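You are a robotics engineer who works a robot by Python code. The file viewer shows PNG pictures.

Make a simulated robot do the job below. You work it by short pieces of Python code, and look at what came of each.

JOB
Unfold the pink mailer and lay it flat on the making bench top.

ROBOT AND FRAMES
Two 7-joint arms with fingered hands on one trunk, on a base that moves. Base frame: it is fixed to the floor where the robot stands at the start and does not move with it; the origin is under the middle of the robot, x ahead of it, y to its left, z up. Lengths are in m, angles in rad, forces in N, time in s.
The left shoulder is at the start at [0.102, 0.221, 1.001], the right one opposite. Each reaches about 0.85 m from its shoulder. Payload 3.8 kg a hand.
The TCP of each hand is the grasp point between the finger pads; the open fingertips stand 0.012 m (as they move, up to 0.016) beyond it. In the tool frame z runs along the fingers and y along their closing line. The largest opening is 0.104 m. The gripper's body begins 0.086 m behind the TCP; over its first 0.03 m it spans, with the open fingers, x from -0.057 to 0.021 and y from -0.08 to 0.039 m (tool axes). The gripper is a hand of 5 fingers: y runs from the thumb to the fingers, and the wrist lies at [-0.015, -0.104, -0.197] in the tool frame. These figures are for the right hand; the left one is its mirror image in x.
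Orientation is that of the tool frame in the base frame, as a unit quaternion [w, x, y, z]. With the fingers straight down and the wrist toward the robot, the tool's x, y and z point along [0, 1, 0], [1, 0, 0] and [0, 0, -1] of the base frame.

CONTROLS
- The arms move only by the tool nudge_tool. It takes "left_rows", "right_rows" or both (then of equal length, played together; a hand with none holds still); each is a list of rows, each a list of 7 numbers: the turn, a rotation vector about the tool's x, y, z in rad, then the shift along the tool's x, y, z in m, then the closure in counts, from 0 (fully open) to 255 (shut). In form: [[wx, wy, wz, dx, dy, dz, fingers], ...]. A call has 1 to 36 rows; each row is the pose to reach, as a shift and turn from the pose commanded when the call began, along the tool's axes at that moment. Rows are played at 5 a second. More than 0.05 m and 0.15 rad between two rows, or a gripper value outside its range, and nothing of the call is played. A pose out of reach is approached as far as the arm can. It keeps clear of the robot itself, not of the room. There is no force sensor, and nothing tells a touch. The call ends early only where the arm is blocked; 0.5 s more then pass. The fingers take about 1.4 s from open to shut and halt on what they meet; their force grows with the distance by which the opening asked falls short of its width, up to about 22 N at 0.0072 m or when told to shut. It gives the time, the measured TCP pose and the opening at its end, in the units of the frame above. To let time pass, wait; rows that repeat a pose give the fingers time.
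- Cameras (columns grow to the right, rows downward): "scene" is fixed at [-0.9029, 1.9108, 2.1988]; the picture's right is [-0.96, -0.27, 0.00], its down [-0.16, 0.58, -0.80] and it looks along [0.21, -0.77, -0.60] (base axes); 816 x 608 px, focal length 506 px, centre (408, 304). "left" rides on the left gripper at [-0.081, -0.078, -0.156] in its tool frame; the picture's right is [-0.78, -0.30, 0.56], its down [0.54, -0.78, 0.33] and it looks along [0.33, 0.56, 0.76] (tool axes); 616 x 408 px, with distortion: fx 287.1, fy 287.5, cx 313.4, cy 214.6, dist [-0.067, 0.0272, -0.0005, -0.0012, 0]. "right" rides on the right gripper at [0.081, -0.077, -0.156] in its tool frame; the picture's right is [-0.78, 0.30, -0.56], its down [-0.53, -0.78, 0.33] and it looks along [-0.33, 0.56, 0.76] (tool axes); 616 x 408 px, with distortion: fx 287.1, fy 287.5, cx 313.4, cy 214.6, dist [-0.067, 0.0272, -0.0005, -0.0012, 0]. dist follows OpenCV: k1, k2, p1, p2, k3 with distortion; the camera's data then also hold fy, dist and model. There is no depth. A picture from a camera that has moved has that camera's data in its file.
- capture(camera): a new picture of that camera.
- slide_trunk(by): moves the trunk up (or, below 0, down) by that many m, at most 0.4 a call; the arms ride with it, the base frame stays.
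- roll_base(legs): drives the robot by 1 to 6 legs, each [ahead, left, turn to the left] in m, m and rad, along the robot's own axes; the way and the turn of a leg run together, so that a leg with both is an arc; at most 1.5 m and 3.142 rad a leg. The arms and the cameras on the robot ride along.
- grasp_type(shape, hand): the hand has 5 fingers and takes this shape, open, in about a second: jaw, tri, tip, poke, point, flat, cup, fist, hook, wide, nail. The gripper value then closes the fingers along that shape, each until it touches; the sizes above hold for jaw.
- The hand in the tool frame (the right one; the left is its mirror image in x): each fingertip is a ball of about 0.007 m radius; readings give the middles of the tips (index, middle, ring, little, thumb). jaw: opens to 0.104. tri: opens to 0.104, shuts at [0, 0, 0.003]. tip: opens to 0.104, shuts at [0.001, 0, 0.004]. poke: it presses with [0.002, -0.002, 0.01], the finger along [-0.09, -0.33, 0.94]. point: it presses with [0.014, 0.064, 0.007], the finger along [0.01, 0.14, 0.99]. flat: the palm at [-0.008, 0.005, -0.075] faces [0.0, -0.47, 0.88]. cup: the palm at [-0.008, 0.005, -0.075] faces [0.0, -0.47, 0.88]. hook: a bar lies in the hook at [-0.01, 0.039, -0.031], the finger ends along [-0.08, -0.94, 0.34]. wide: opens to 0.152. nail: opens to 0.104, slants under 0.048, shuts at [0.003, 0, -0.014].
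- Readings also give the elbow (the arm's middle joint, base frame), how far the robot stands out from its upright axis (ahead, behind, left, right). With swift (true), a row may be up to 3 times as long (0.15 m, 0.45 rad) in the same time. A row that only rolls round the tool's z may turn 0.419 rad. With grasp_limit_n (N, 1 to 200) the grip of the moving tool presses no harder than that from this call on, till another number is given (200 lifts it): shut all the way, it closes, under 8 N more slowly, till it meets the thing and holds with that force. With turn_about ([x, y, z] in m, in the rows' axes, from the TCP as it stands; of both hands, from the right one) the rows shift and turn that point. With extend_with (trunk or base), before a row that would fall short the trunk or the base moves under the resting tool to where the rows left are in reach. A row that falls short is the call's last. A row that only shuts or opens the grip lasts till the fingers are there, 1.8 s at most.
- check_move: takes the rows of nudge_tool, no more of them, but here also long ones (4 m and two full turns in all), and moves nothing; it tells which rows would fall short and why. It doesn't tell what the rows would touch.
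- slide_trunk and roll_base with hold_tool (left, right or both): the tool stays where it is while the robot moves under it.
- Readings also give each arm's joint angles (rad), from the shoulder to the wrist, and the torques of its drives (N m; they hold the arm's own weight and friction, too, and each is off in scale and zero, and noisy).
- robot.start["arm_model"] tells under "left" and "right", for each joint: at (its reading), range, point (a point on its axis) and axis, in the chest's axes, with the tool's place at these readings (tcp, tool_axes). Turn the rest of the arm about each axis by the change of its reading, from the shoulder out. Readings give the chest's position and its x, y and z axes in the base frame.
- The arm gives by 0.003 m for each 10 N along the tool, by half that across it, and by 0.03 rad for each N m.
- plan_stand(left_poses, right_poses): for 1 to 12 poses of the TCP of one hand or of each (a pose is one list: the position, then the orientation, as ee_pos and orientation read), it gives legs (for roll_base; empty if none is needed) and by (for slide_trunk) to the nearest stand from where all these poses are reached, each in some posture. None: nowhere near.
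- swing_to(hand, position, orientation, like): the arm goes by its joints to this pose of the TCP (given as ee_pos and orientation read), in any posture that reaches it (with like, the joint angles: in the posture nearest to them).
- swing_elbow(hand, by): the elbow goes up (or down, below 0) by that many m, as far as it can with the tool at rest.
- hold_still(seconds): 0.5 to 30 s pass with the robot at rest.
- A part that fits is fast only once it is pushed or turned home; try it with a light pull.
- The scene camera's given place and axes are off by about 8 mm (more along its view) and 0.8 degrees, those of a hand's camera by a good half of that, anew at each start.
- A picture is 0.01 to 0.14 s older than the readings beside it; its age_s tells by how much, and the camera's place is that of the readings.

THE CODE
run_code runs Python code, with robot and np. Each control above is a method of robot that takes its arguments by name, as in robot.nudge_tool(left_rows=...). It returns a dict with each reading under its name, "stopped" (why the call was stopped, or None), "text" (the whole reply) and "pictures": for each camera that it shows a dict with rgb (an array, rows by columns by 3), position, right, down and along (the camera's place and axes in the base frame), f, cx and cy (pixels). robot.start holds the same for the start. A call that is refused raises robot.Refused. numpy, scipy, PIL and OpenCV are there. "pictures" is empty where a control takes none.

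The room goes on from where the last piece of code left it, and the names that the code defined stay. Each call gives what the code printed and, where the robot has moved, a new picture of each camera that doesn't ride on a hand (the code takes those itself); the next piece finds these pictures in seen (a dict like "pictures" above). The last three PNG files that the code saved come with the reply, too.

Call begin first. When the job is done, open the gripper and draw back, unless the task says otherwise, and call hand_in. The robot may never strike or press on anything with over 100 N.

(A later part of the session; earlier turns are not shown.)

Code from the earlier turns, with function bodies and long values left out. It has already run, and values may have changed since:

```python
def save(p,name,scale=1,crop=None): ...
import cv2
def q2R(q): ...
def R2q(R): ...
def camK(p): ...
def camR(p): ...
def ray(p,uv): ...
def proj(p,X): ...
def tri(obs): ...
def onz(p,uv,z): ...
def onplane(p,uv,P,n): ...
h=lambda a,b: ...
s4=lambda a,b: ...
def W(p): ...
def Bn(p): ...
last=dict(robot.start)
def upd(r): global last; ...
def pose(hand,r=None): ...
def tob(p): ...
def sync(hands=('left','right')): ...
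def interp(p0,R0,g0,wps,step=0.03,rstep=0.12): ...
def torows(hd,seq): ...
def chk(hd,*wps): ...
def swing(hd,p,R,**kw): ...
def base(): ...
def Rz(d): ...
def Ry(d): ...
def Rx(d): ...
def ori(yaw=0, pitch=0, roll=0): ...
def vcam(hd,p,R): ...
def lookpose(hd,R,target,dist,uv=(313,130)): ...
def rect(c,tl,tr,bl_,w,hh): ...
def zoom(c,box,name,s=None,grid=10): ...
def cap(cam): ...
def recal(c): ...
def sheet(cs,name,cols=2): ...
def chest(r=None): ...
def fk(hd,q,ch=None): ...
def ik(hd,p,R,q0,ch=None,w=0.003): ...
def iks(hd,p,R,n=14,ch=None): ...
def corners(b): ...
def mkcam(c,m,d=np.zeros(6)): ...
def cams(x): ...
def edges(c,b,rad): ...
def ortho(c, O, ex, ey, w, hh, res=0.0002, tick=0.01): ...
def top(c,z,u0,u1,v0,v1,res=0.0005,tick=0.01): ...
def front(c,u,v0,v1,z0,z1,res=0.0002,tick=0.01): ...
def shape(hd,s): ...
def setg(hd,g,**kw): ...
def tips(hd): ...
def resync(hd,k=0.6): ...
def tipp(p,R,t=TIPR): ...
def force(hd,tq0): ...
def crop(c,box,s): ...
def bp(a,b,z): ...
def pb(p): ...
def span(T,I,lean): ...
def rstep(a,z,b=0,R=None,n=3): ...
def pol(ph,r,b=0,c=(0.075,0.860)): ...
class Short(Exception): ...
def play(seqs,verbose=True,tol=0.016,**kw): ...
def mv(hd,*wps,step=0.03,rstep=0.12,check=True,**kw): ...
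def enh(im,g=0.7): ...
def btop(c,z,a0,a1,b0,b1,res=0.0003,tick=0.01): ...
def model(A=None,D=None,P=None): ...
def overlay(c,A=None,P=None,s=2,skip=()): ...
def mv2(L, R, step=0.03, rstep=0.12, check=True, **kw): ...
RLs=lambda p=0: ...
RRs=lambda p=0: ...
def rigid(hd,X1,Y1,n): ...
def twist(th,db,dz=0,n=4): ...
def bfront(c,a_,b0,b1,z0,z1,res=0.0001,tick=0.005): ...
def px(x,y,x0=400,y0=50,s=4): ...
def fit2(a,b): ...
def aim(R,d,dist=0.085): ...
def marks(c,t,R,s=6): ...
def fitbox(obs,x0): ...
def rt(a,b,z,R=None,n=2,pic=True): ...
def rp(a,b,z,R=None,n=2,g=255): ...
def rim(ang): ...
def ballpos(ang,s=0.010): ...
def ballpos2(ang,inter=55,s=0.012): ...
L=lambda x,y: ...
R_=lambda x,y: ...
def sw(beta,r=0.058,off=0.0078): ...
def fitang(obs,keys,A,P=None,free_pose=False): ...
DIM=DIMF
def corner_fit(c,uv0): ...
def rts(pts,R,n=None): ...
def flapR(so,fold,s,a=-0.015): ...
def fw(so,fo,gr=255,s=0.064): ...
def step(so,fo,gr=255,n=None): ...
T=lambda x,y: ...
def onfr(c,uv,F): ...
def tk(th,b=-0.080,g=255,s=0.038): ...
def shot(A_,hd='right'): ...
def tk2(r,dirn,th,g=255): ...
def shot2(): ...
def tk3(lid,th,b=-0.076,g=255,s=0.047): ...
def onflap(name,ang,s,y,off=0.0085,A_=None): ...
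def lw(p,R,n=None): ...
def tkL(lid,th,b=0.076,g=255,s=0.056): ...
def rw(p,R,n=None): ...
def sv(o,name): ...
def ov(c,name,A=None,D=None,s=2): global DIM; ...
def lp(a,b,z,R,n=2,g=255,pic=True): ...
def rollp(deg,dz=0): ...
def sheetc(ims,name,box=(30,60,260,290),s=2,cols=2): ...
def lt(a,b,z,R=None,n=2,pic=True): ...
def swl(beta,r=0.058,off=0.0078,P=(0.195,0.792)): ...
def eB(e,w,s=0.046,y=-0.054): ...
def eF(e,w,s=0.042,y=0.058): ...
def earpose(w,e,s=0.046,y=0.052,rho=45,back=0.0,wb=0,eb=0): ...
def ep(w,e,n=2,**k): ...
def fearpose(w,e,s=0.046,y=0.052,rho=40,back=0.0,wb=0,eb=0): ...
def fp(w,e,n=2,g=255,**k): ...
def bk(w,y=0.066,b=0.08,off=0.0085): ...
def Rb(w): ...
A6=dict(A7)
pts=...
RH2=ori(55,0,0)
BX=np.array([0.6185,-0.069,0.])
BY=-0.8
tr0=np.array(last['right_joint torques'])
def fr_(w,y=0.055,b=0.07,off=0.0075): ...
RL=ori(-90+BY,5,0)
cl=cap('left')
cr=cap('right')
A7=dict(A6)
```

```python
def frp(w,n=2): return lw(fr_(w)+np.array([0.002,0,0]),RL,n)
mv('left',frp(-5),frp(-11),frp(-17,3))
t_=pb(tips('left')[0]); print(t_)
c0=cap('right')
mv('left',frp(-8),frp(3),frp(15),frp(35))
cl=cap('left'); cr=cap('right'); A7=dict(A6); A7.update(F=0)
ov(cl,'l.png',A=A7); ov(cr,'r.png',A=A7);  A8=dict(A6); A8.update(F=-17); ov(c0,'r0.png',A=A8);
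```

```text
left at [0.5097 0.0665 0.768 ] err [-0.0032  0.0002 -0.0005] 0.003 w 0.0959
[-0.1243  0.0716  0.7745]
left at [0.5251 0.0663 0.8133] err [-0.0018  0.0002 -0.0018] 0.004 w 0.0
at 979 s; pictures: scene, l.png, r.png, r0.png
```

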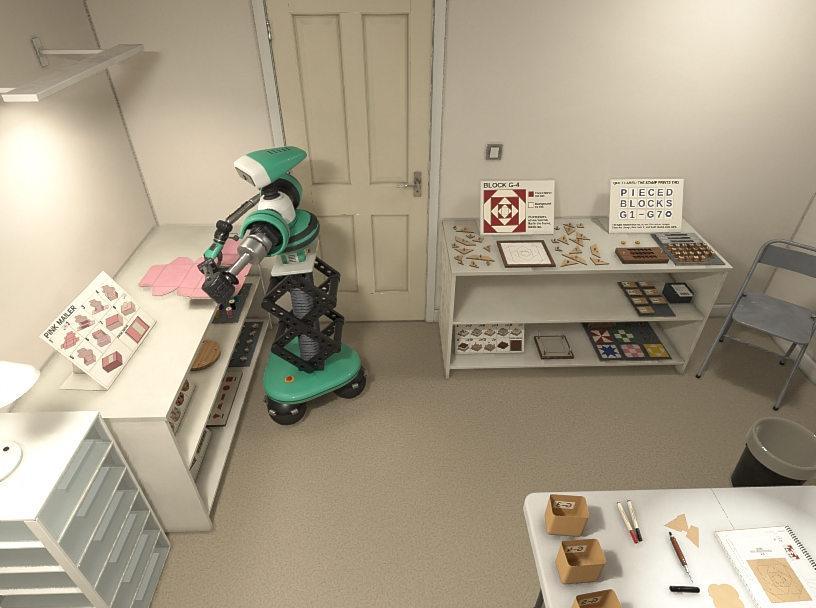

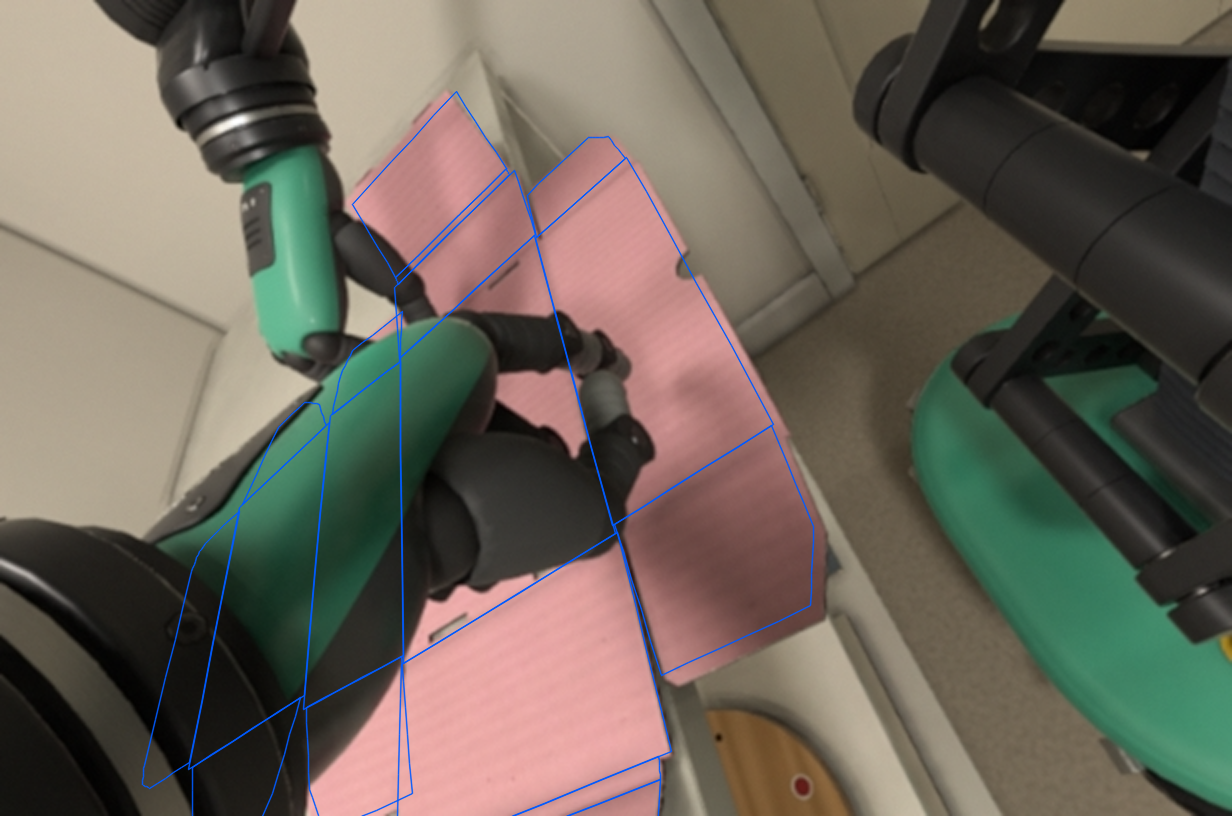

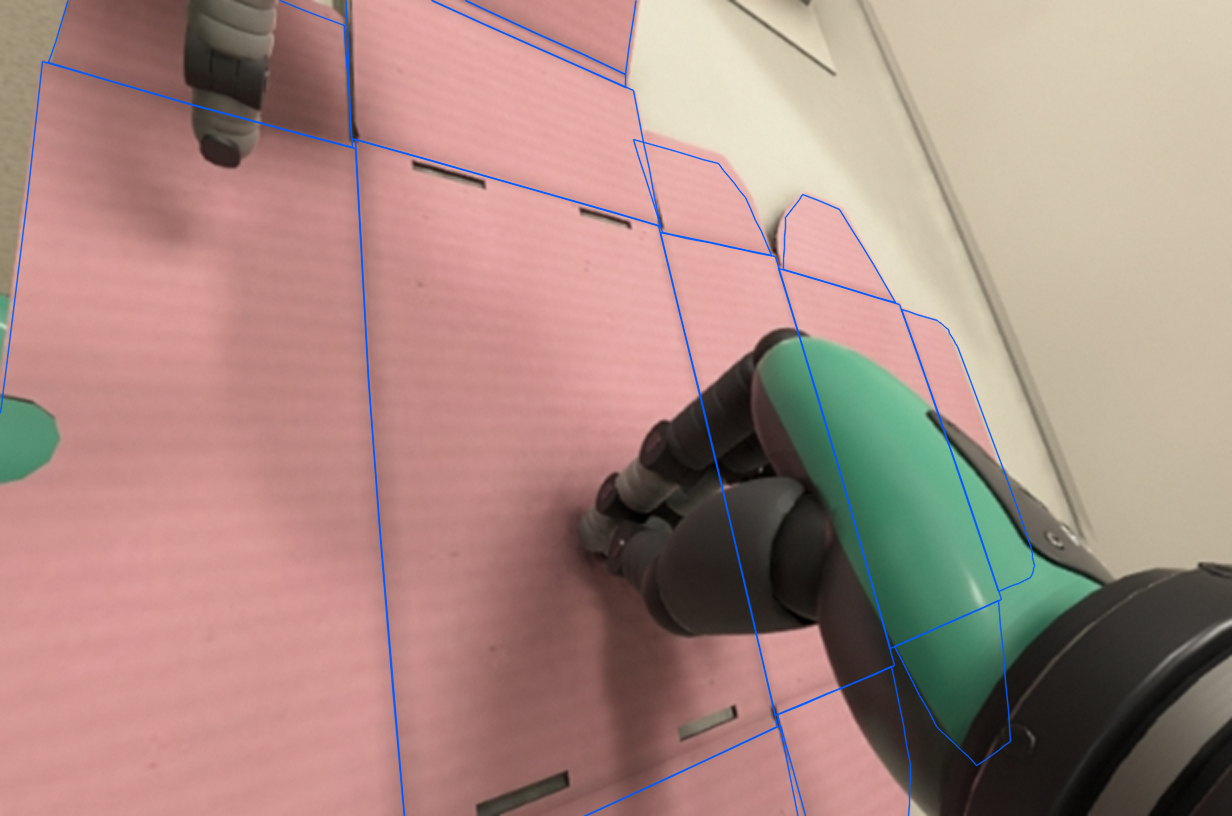

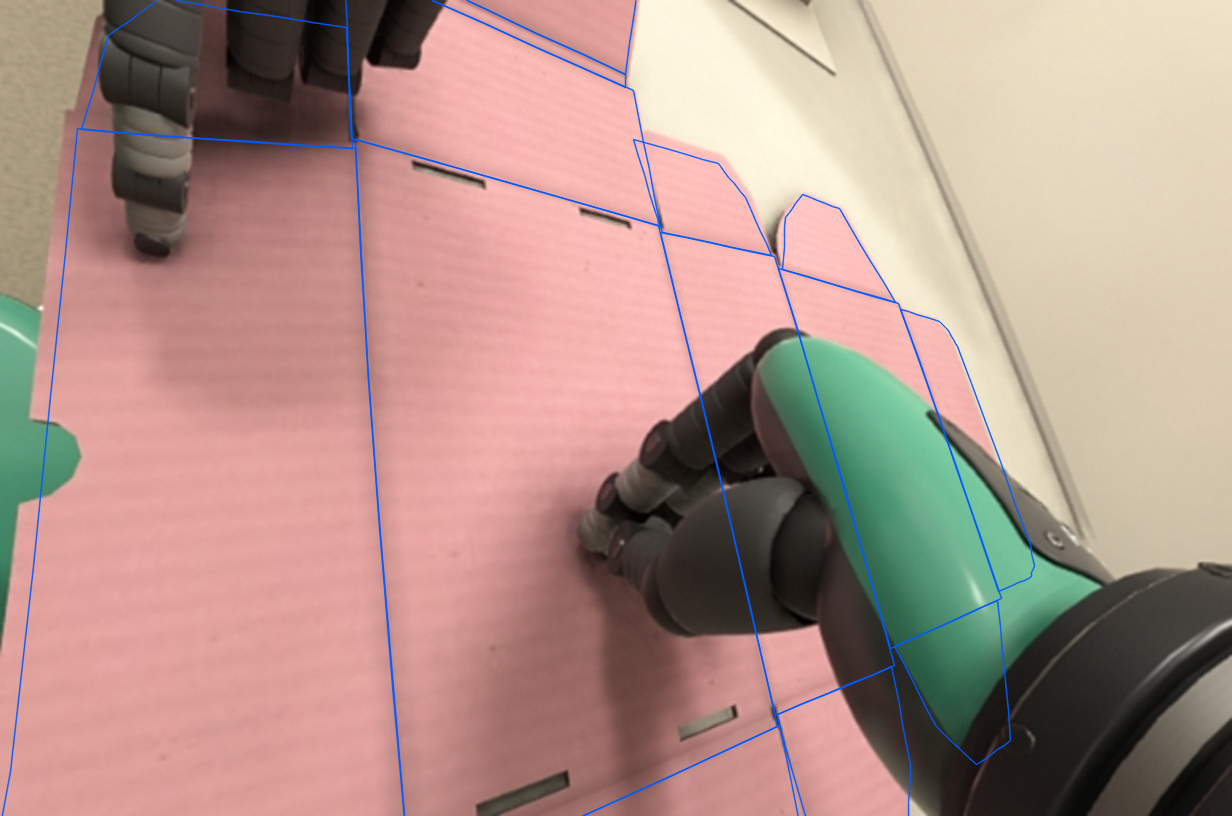

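```python
A6.update(F=-2,eFL=2,eFR=-2)
mv('right',(bp(0,-0.035,0.82),RH2,255),(bp(0,-0.08,0.88),RH2,255),(bp(0.0,-0.24,0.93),ori(65,10,0),255))
print(last['right_joint angles'])
mv('left',lw(bp(-0.13,0.03,0.825),RL),lw(bp(-0.155,0.0,0.815),RL))
cl=cap('left'); cr=cap('right')
ov(cl,'l.png'); ov(cr,'r.png'); print(last['left_joint angles'])
```

```text
right at [ 0.6163 -0.3124  0.9308] err [ 0.0011 -0.0034  0.0008] 0.008 w 0.0002
[1.087, 1.689, -1.197, 1.953, 2.335, -0.89, -1.227]
left at [ 0.478  -0.0046  0.8077] err [-0.0004 -0.0014 -0.0017] 0.003 w 0.0
[1.061, 0.859, -1.576, 2.258, 1.094, -0.747, -0.218]
at 983 s; pictures: scene, l.png, r.png
```

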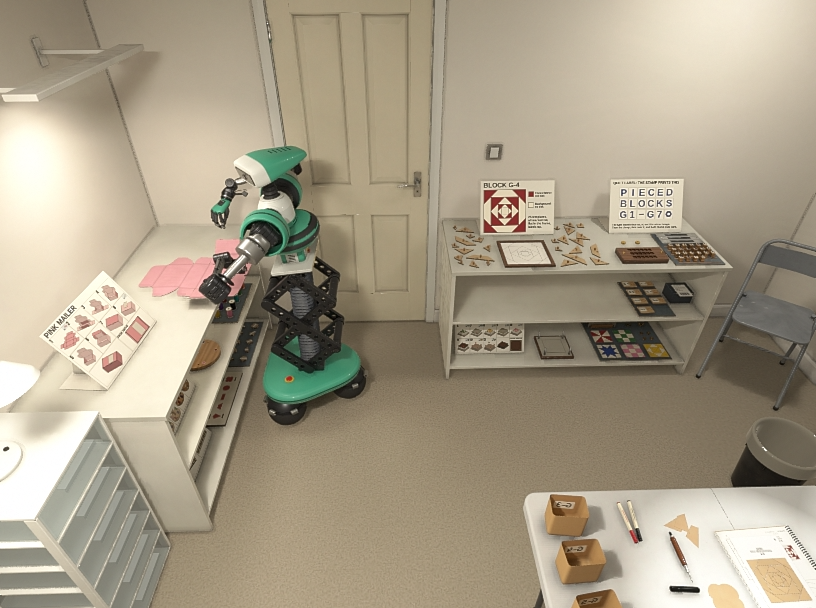

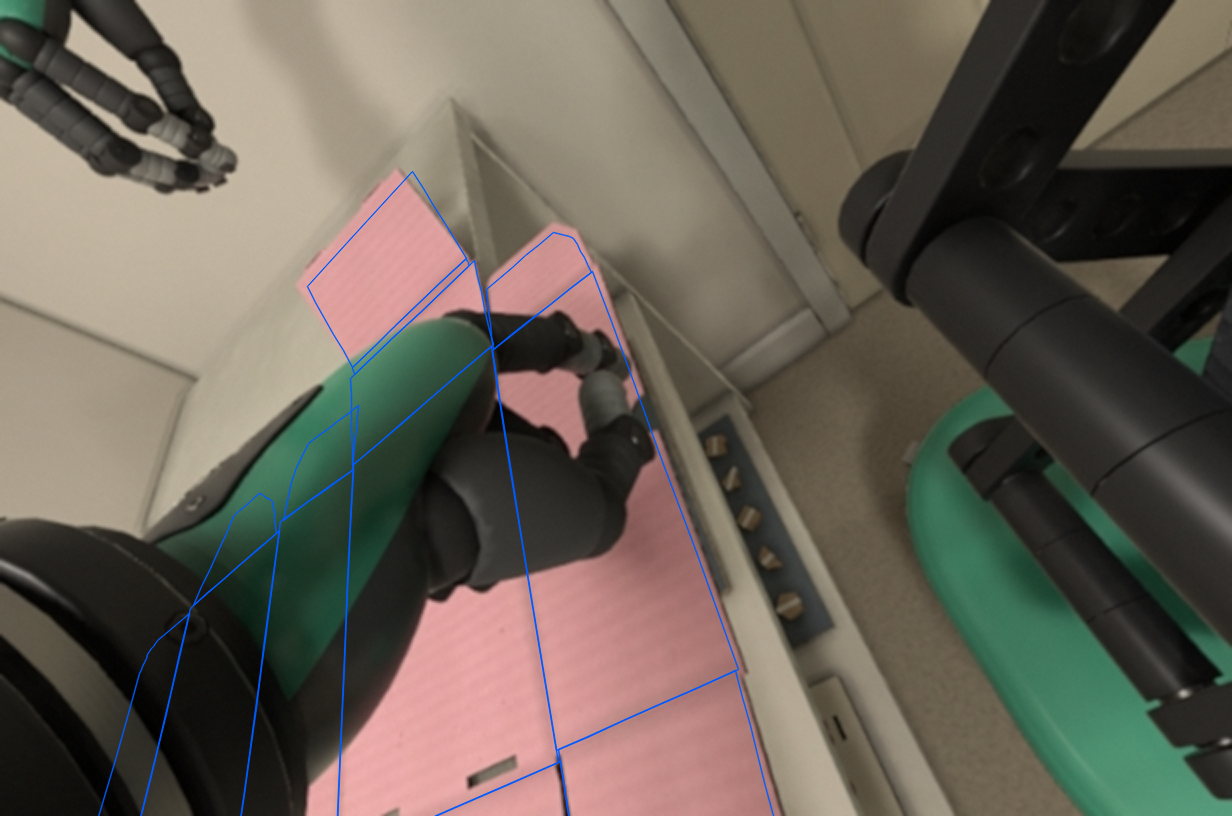

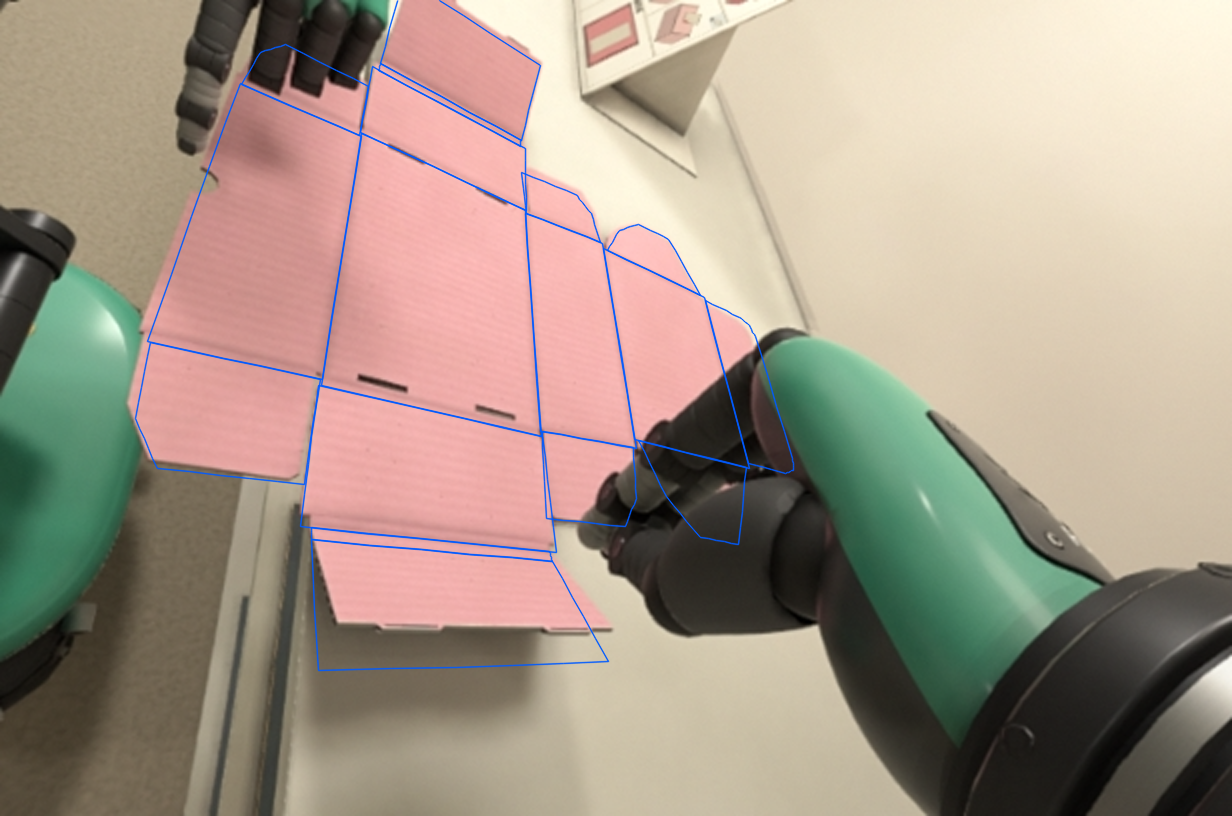

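```python
DIM['hf']=0.079
obs=[(cr,h(337,622),'iR',1),(cr,h(612,630),'iR',2),(cl,h(398,170),'iR',1),(cl,h(298,287),'iR',2),(cr,h(306,516),'sR',1),(cr,h(556,543),'sR',2),
(cr,h(541,65),'iL',1),(cr,h(525,148),'sL',1),(cr,h(372,68),'sL',2),(cr,h(140,331),'F',2),(cl,h(746,671),'F',1),(cr,h(150,459),'eFR',2),(cl,h(553,224),'eFR',2),
(cr,h(541,433),'base',1),(cr,h(321,381),'base',0),(cr,h(526,211),'base',2),(cr,h(361,133),'base',3),(cl,h(560,757),'base',3)]
A7=dict(A6)
res=fitang(obs,['sR','aR','sL','aL','F','eFR'],A7,free_pose=True); print(res[1])
```

```text
{'sR': np.float64(3.1), 'aR': np.float64(27.4), 'sL': np.float64(1.3), 'aL': np.float64(19.7), 'F': np.float64(-0.5), 'eFR': np.float64(0.1)} [ 0.618  -0.0668 -0.7374] [-4.2  2.3  3.3 -0.8 -0.2 -1.5 -4.2 -0.3 -3.8  3.2 -1.   2.7 -1.  -1.1 -1.5  0.  -1.1 -0.8  0.9  1.3 -1.  -0.2  3.4  0.1 -2.   2.5 -0.8 -0.4 -0.5  0.2 -1.2
 -1.9 -0.3 -1.4 -0.2  5.2]
[ 0.618  -0.0668 -0.7374]
at 983 s; pictures: none, as the robot has not moved
```

```python
A6=dict(res[0]); BX=np.array([0.618,-0.0675,0.]); BY=-0.74
ims=[]
mv('left',lw(bp(-0.158,0.0,0.80),RL),lw(bp(-0.158,0.0,0.7815),RL,3))
t0=np.array(last['left_joint torques']); print(pb(tips('left')[0]))
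ims.append(cap('right'))
lt(-0.135,0.0,0.7815,n=5)
lt(-0.11,0.0,0.7815,n=5)
ims.append(cap('left'))
sheet(ims,'s.png')
```

```text
left at [ 0.4745 -0.0047  0.7735] err [-0.0004 -0.0028 -0.0024] 0.003 w 0.0
[-0.1584 -0.0003  0.7786]
tip [-0.1362  0.0001  0.7821] F [-1.5  3.1  3.3]
tip [-0.1123 -0.0002  0.7807] F [-3.3  3.1  1.8]
at 988 s; pictures: scene, s.png
```

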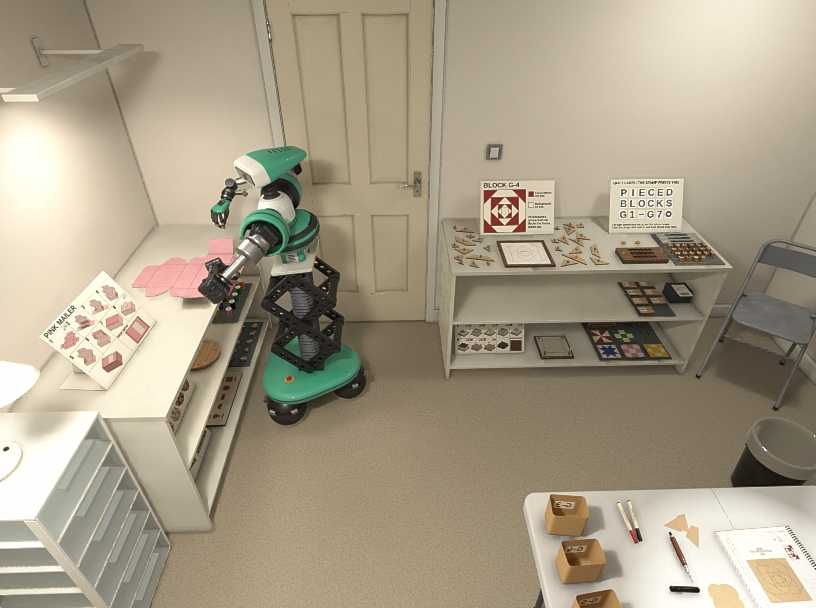

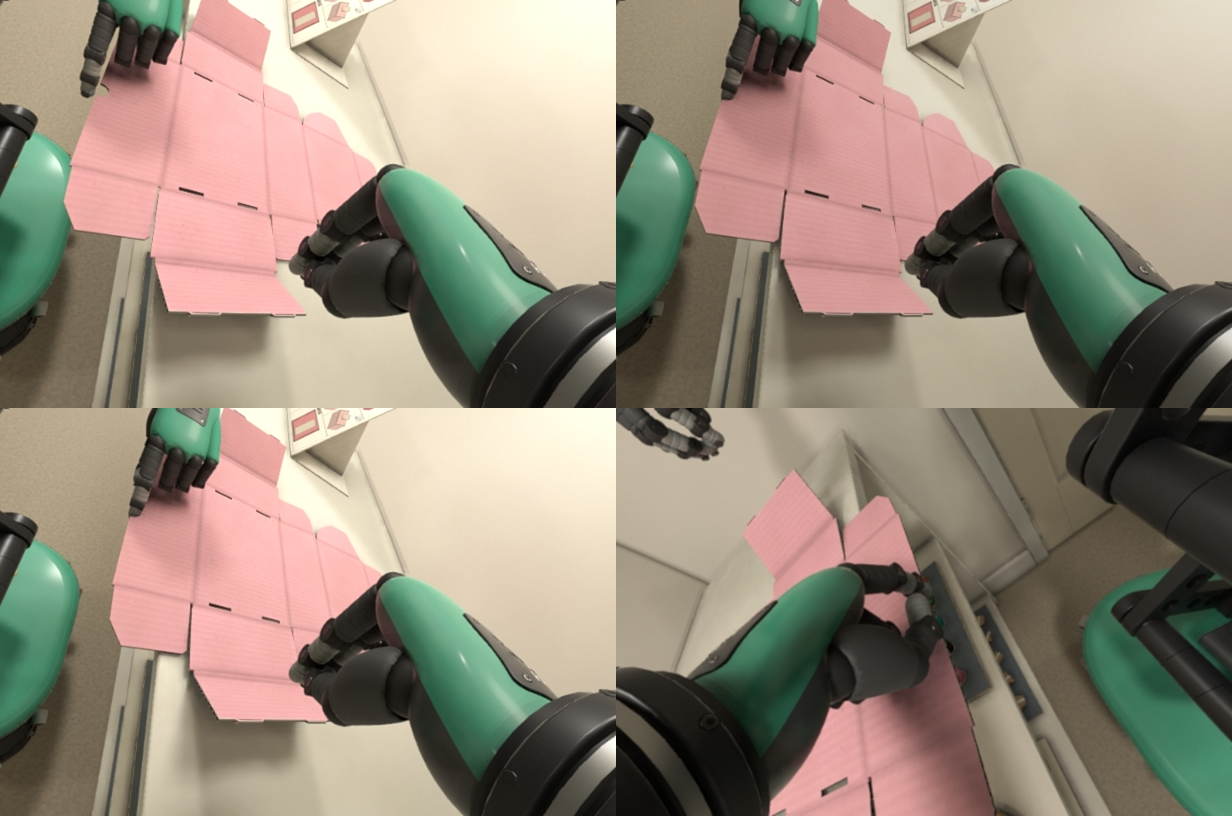

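```python
ims=[]
lt(-0.080,0.0,0.783,n=6)
lt(-0.078,0.0,0.7895,n=3)
lt(-0.060,0.0,0.789,n=5)
lt(-0.036,0.0,0.7885,n=6)
sheet(ims,'s.png')
```

```text
tip [-0.0808 -0.0017  0.7824] F [-3.6  3.4  1.6]
tip [-0.0802 -0.0015  0.7887] F [-4.8  4.3  2.9]
tip [-0.0622  0.0003  0.7862] F [-4.6  2.6  0.6]
tip [-0.0372  0.0015  0.7874] F [-5.4  3.7  0.6]
at 994 s; pictures: scene, s.png
```

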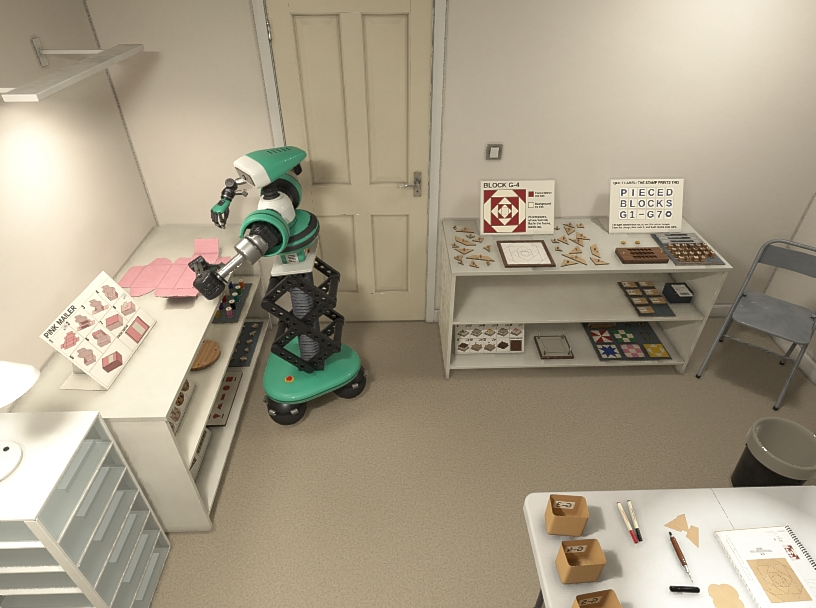

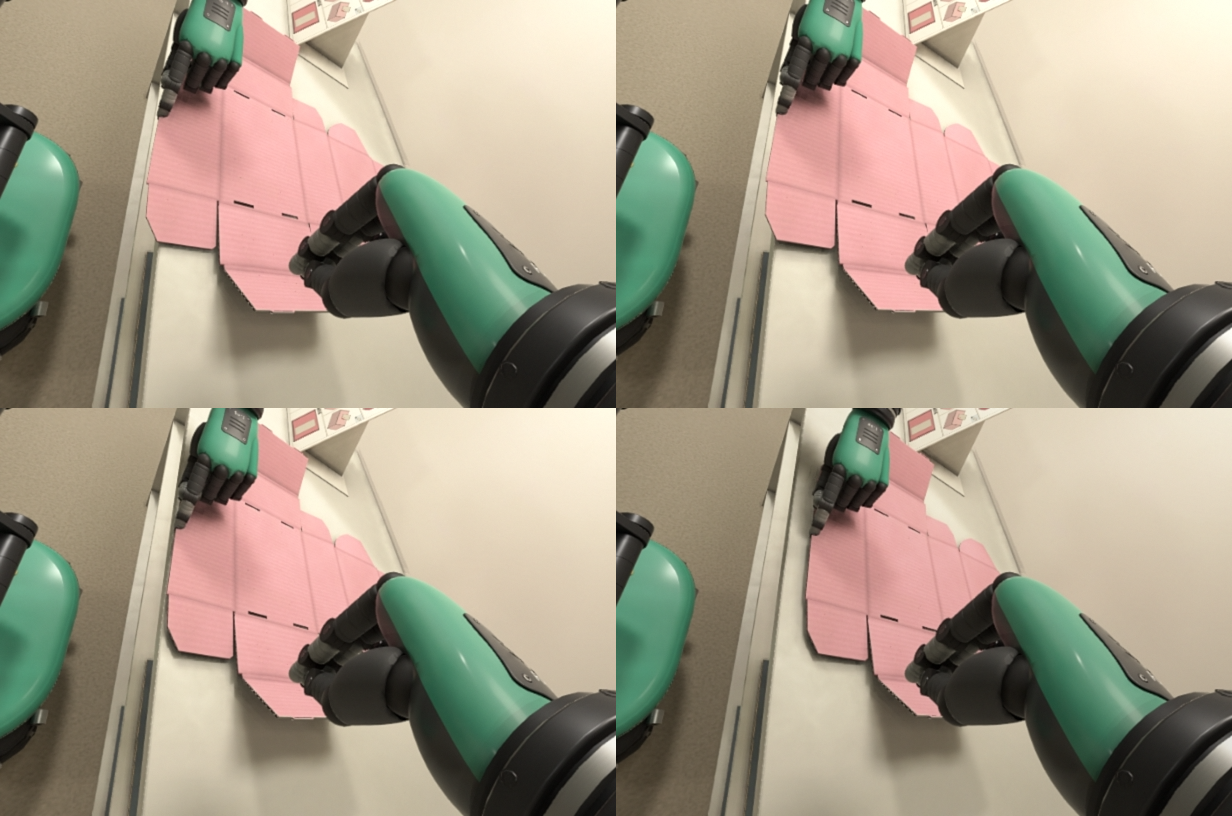

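```python
mv('left',lw(bp(-0.041,0.0,0.795),RL,2),lw(bp(-0.04,0.02,0.85),RL),lw(bp(0.06,0.16,0.93),ori(-65,5,0)))
mv('right',(np.array([0.72,-0.24,0.95]),ori(35,0,0),255))
BX=np.array([0.724,-0.0675,0.])
cl=cap('left'); cr=cap('right')
ov(cl,'l.png'); ov(cr,'r.png'); print(last['left_joint angles'],last['right_joint angles'])
```

```text
left at [0.6642 0.1544 0.9219] err [-0.0016 -0.001  -0.0025] 0.003 w 0.0961
right at [ 0.7191 -0.2402  0.949 ] err [-0.0009 -0.0002 -0.001 ] 0.005 w 0.0002
[1.314, 1.182, -1.335, 2.025, 1.674, -0.843, -0.417] [1.25, 1.281, -1.148, 1.941, 1.436, -0.967, 0.031]
at 998 s; pictures: scene, l.png, r.png
```

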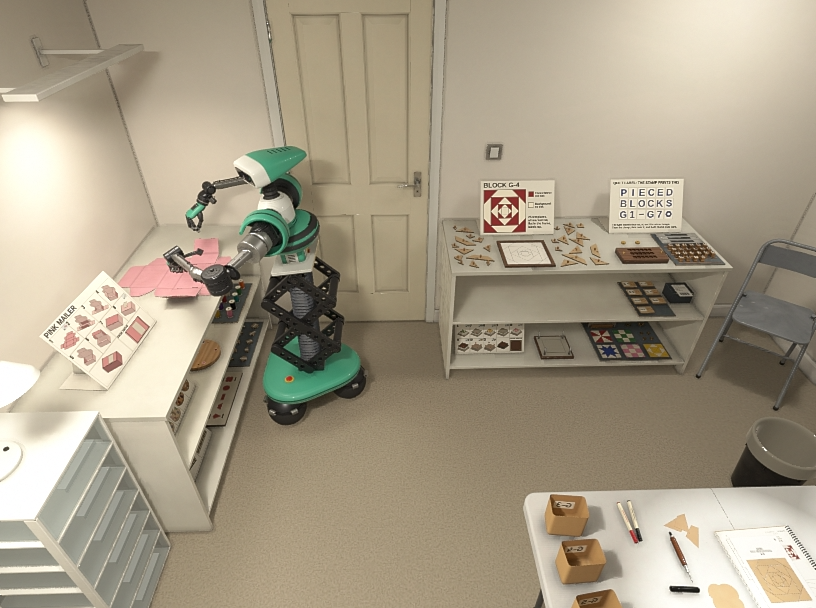

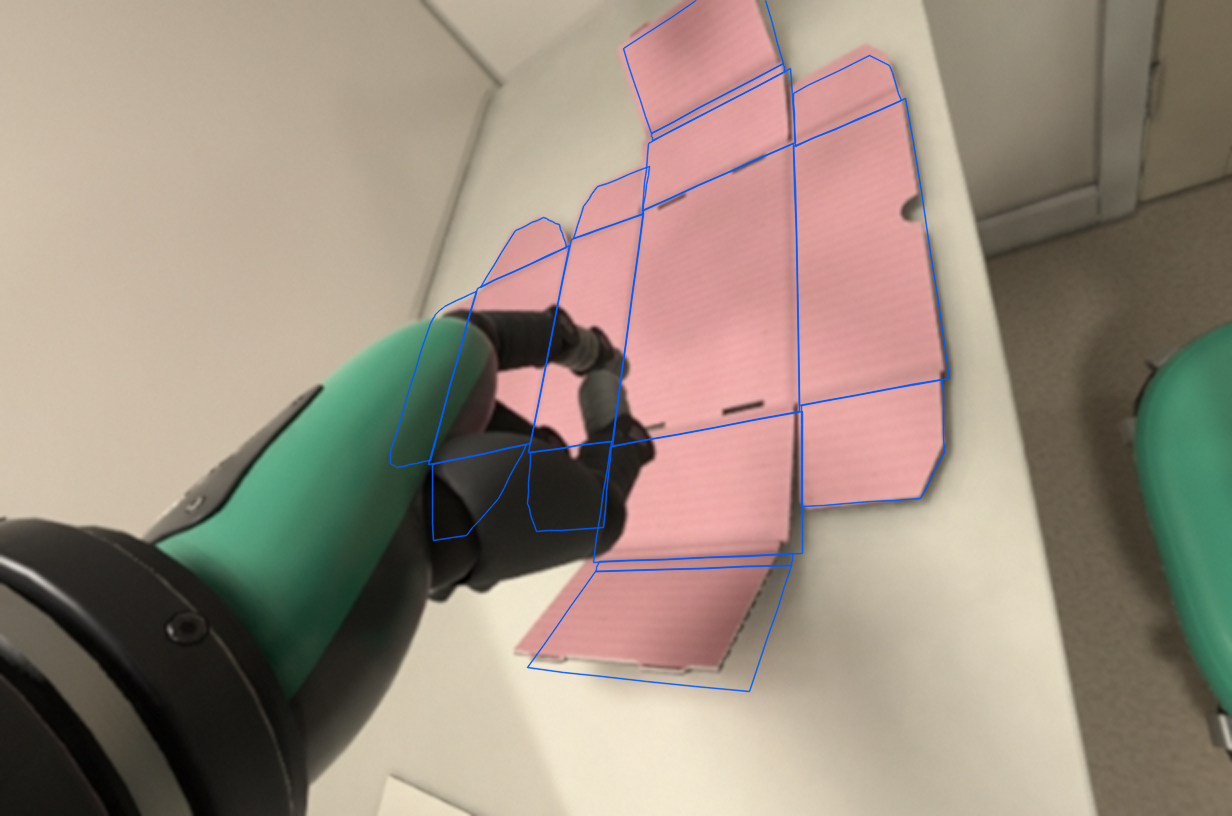

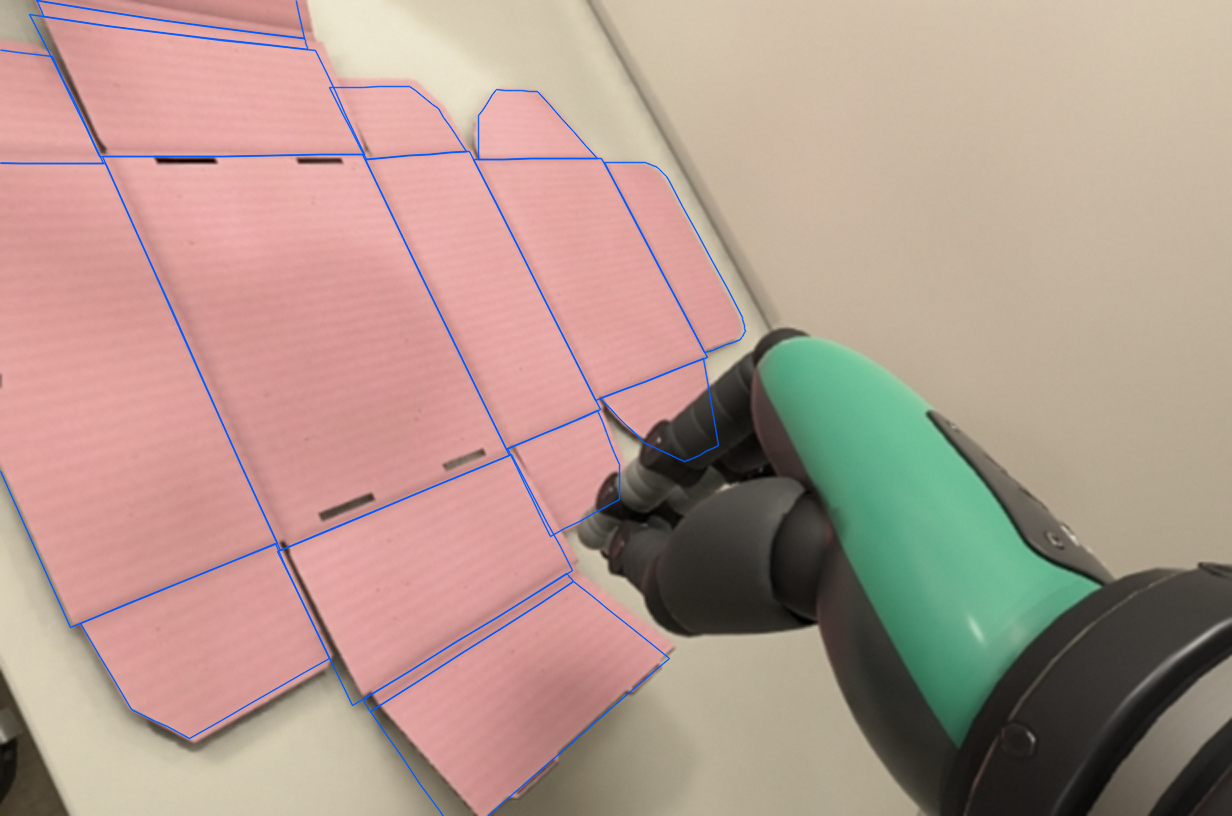

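```python
obs=[(cl,h(720,668),'iL',2),(cl,h(514,653),'iL',1),(cl,h(787,541),'sL',2),(cr,h(322,43),'sL',1),(cr,h(674,650),'iR',2),(cl,h(621,45),'iR',2),(cr,h(577,561),'sR',2),(cr,h(362,697),'sR',1),(cl,h(786,68),'sR',1),
(cl,h(943,373),'F',1),(cl,h(900,94),'F',2),(cr,h(74,627),'F',2),(cr,h(197,742),'eFR',2),(cl,h(866,44),'eFR',2),(cl,h(920,496),'eFL',2),
(cr,h(513,452),'base',1),(cr,h(285,546),'base',0),(cr,h(369,153),'base',2),(cr,h(105,153),'base',3),(cl,h(797,407),'base',3),(cl,h(791,143),'base',0),(cl,h(641,210),'base',1),(cr,h(606,408),'Bk',1),(cl,h(570,240),'Bk',1),(cr,h(707,354),'lid',1),(cr,h(602,160),'lid',2)]
res=fitang(obs,['sR','aR','sL','aL','F','eFR','eFL','Bk','lid'],dict(A6),free_pose=True); print(res[1])
save(cap('scene'),'s.png',6,(100,220,260,320))
```

```text
{'sR': np.float64(4.6), 'aR': np.float64(27.9), 'sL': np.float64(7.9), 'aL': np.float64(18.5), 'F': np.float64(2.2), 'eFR': np.float64(4.9), 'eFL': np.float64(-5.8), 'Bk': np.float64(5.4), 'lid': np.float64(-6.1)} [ 0.7262 -0.0684 -0.653 ] [ 4.1  1.1 -4.4 -1.1  2.   1.9 -0.7 -1.7  0.5  0.9 -2.   0.6 -0.   3.3 -1.6  3.2 -0.  -0.7 -0.4 -0.2 -0.2 -0.1  1.4 -1.  -0.1 -2.7 -2.3  1.  -1.1  1.3 -0.5
  0.9  0.4  1.5 -2.   0.5  1.2  2.2 -0.7  1.5 -0.7 -0.2 -0.3 -0.1 -1.6  0.2 -1.  -0.7  0.1  1.4  0.1 -0.7]
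[ 0.7262 -0.0684 -0.653 ]
at 998 s; pictures: s.png
```

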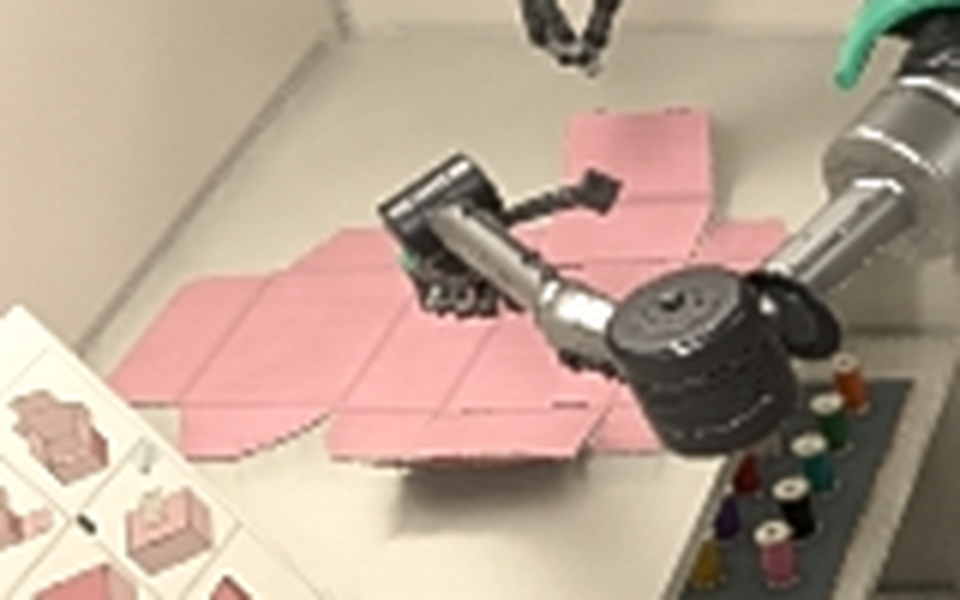

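```python
A6=dict(res[0]); BX=np.array([0.7262,-0.0684,0.]); BY=-0.65
upd(robot.hold_still(seconds=30))
cl2=cap('left'); cr2=cap('right')
def diffim(a,b):
    ga=cv2.cvtColor(a['rgb'],cv2.COLOR_RGB2GRAY).astype(float); gb=cv2.cvtColor(b['rgb'],cv2.COLOR_RGB2GRAY).astype(float)
    gb*=ga.mean()/gb.mean()
    return np.clip(128+3*(ga-gb),0,255).astype(np.uint8)
sv(np.hstack([diffim(cl,cl2),diffim(cr,cr2)]),'d.png')
```

```text
at 1028 s; pictures: scene, d.png
```

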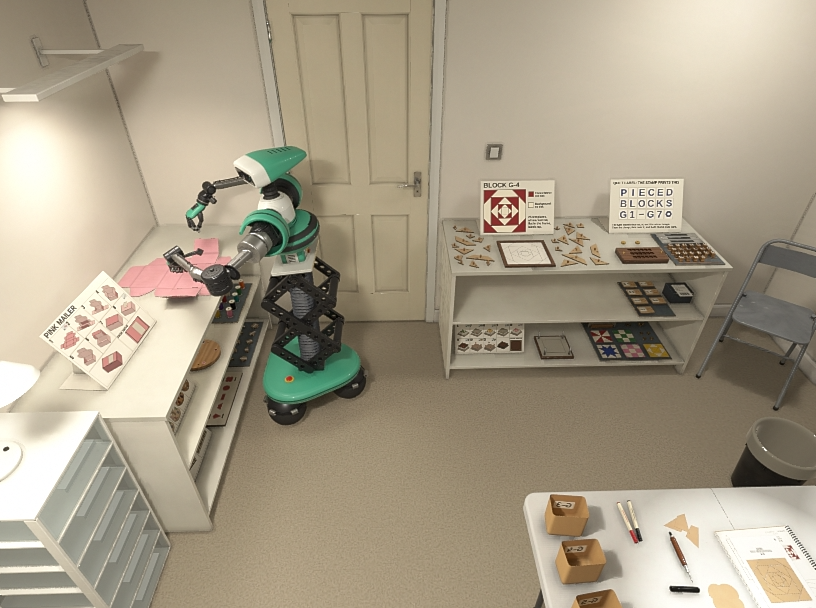

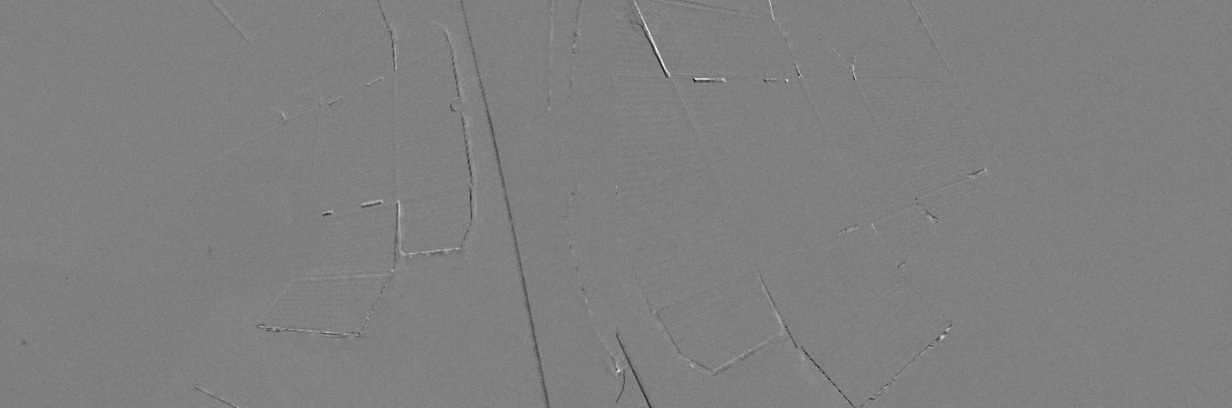

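```python
def sidepose(sg,so,fold,s=0.058,a=-0.015,bias=0,rad=0.0,back=0.0,rho=10):
    r=np.radians; hs,sp=DIM['hs'],DIM['sp']
    e=lambda t: np.array([0,sg*np.cos(r(t)),np.sin(r(t))])
    H=np.array([a,sg*0.113,0.783])
    p=H+hs*e(so)+sp*e(so+fold/2)+s*e(so+fold)
    p=p+rad*(p-H)/np.linalg.norm(p-H)
    th=so+fold-bias
    y=e(th+90); z=-np.cos(r(rho))*e(th)+np.sin(r(rho))*np.array([1.,0,0])
    R=np.column_stack([np.cross(y,z),y,z])
    return bp(*(p-back*z)),Rz(BY)@R
RH3=ori(25,0,0)
mv('right',(bp(0,-0.03,0.90),RH3,255),(bp(0,0.035,0.85),RH3,255),(bp(0,0.035,0.805),RH3,255))
tr0=np.array(last['right_joint torques'])
mv('right',(bp(0,0.035,0.786),RH3,255,4),tol=0.035); print('F',force('right',tr0),last['right_joint angles'])
pre=sidepose(1,6,34,back=0.05)
mv('left',(bp(-0.04,0.27,0.93),ori(-75,20,0),0))
shape('left','tri'); setg('left',185)
path=[pre,sidepose(1,6,34),sidepose(1,40,5,bias=10),sidepose(1,65,-33,bias=12)]
chk('left',*[(P[0],P[1],185) for P in path])
q=np.array(last['left_joint angles'])
for P in path:
    r_=ik('left',P[0],P[1],q); q=r_[0]; o=fk('left',r_[0]); print(P[0].round(3),r_[0].round(2),round(r_[1],4),'elb',o[2][3].round(2),'wr',o[2][5].round(3),'cam',(P[0]+P[1]@np.array([-0.081,-0.078,-0.156])).round(3))
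```

```text
right at [ 0.727  -0.0332  0.8038] err [ 0.0004  0.0002 -0.0012] 0.004 w 0.0002
right at [ 0.728  -0.0346  0.7933] err [ 0.0014 -0.0011  0.0073] 0.009 w 0.0002
F [-1.4 -1.7 15.6] [1.089, 0.663, -1.382, 1.761, 0.62, -0.976, 0.808]
left at [0.6871 0.2029 0.9279] err [-0.0021  0.0009 -0.0021] 0.007 w 0.0961
every row is in reach
left fingertips at the last pose, as now bent (base frame): [[0.634, 0.328, 0.911], [0.649, 0.336, 0.912], [0.635, 0.402, 0.906], [0.643, 0.413, 0.908], [0.637, 0.347, 0.87]]
[0.706 0.216 0.863] [ 0.46  0.55 -0.11  1.2   2.08 -1.55 -1.71] 0.0 elb [0.37 0.38 0.94] wr [0.689 0.434 0.91 ] cam [0.601 0.374 0.893]
[0.714 0.178 0.832] [ 0.48  0.47 -0.15  1.13  2.02 -1.51 -1.78] 0.0 elb [0.37 0.36 0.94] wr [0.697 0.396 0.878] cam [0.609 0.336 0.862]
[0.714 0.155 0.882] [ 0.45  0.43 -0.1   1.27  2.05 -1.48 -1.65] 0.0 elb [0.37 0.35 0.93] wr [0.697 0.376 0.909] cam [0.609 0.315 0.898]
[0.713 0.134 0.894] [ 0.45  0.29 -0.02  1.15  2.15 -1.56 -1.71] 0.0 elb [0.37 0.31 0.92] wr [0.696 0.355 0.863] cam [0.608 0.293 0.869]
at 1036 s; pictures: scene
```

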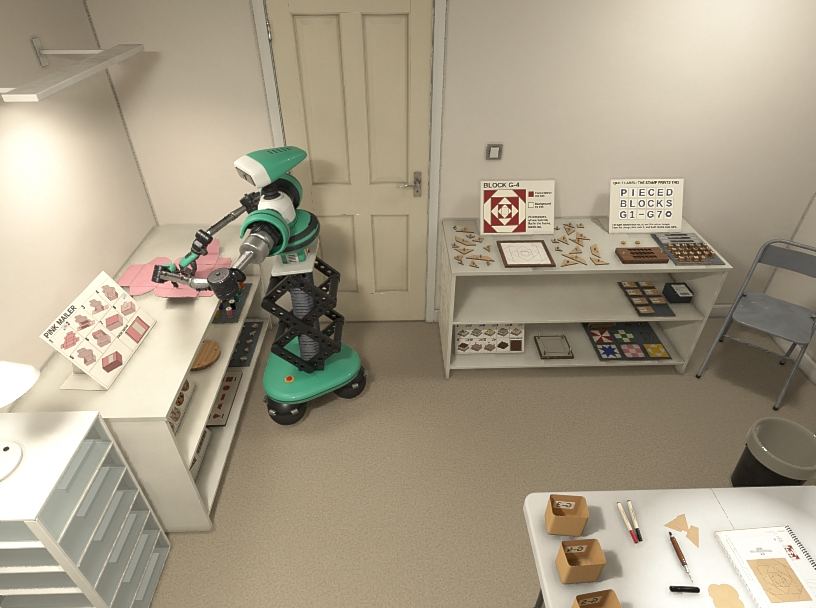

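```python
mv('left',(pre[0]+[0,0.0,0.03],pre[1],185),(*pre,185))
print(last['left_joint angles'])
cl=cap('left'); cr=cap('right')
A7=dict(A6); ov(cl,'l.png',A=A7); ov(cr,'r.png',A=A7);
```

```text
left at [0.7033 0.2154 0.8617] err [-0.0025 -0.0006 -0.0016] 0.005 w 0.0295
[0.627, 0.869, -0.698, 1.203, 2.611, -1.323, -1.936]
at 1038 s; pictures: scene, l.png, r.png
```

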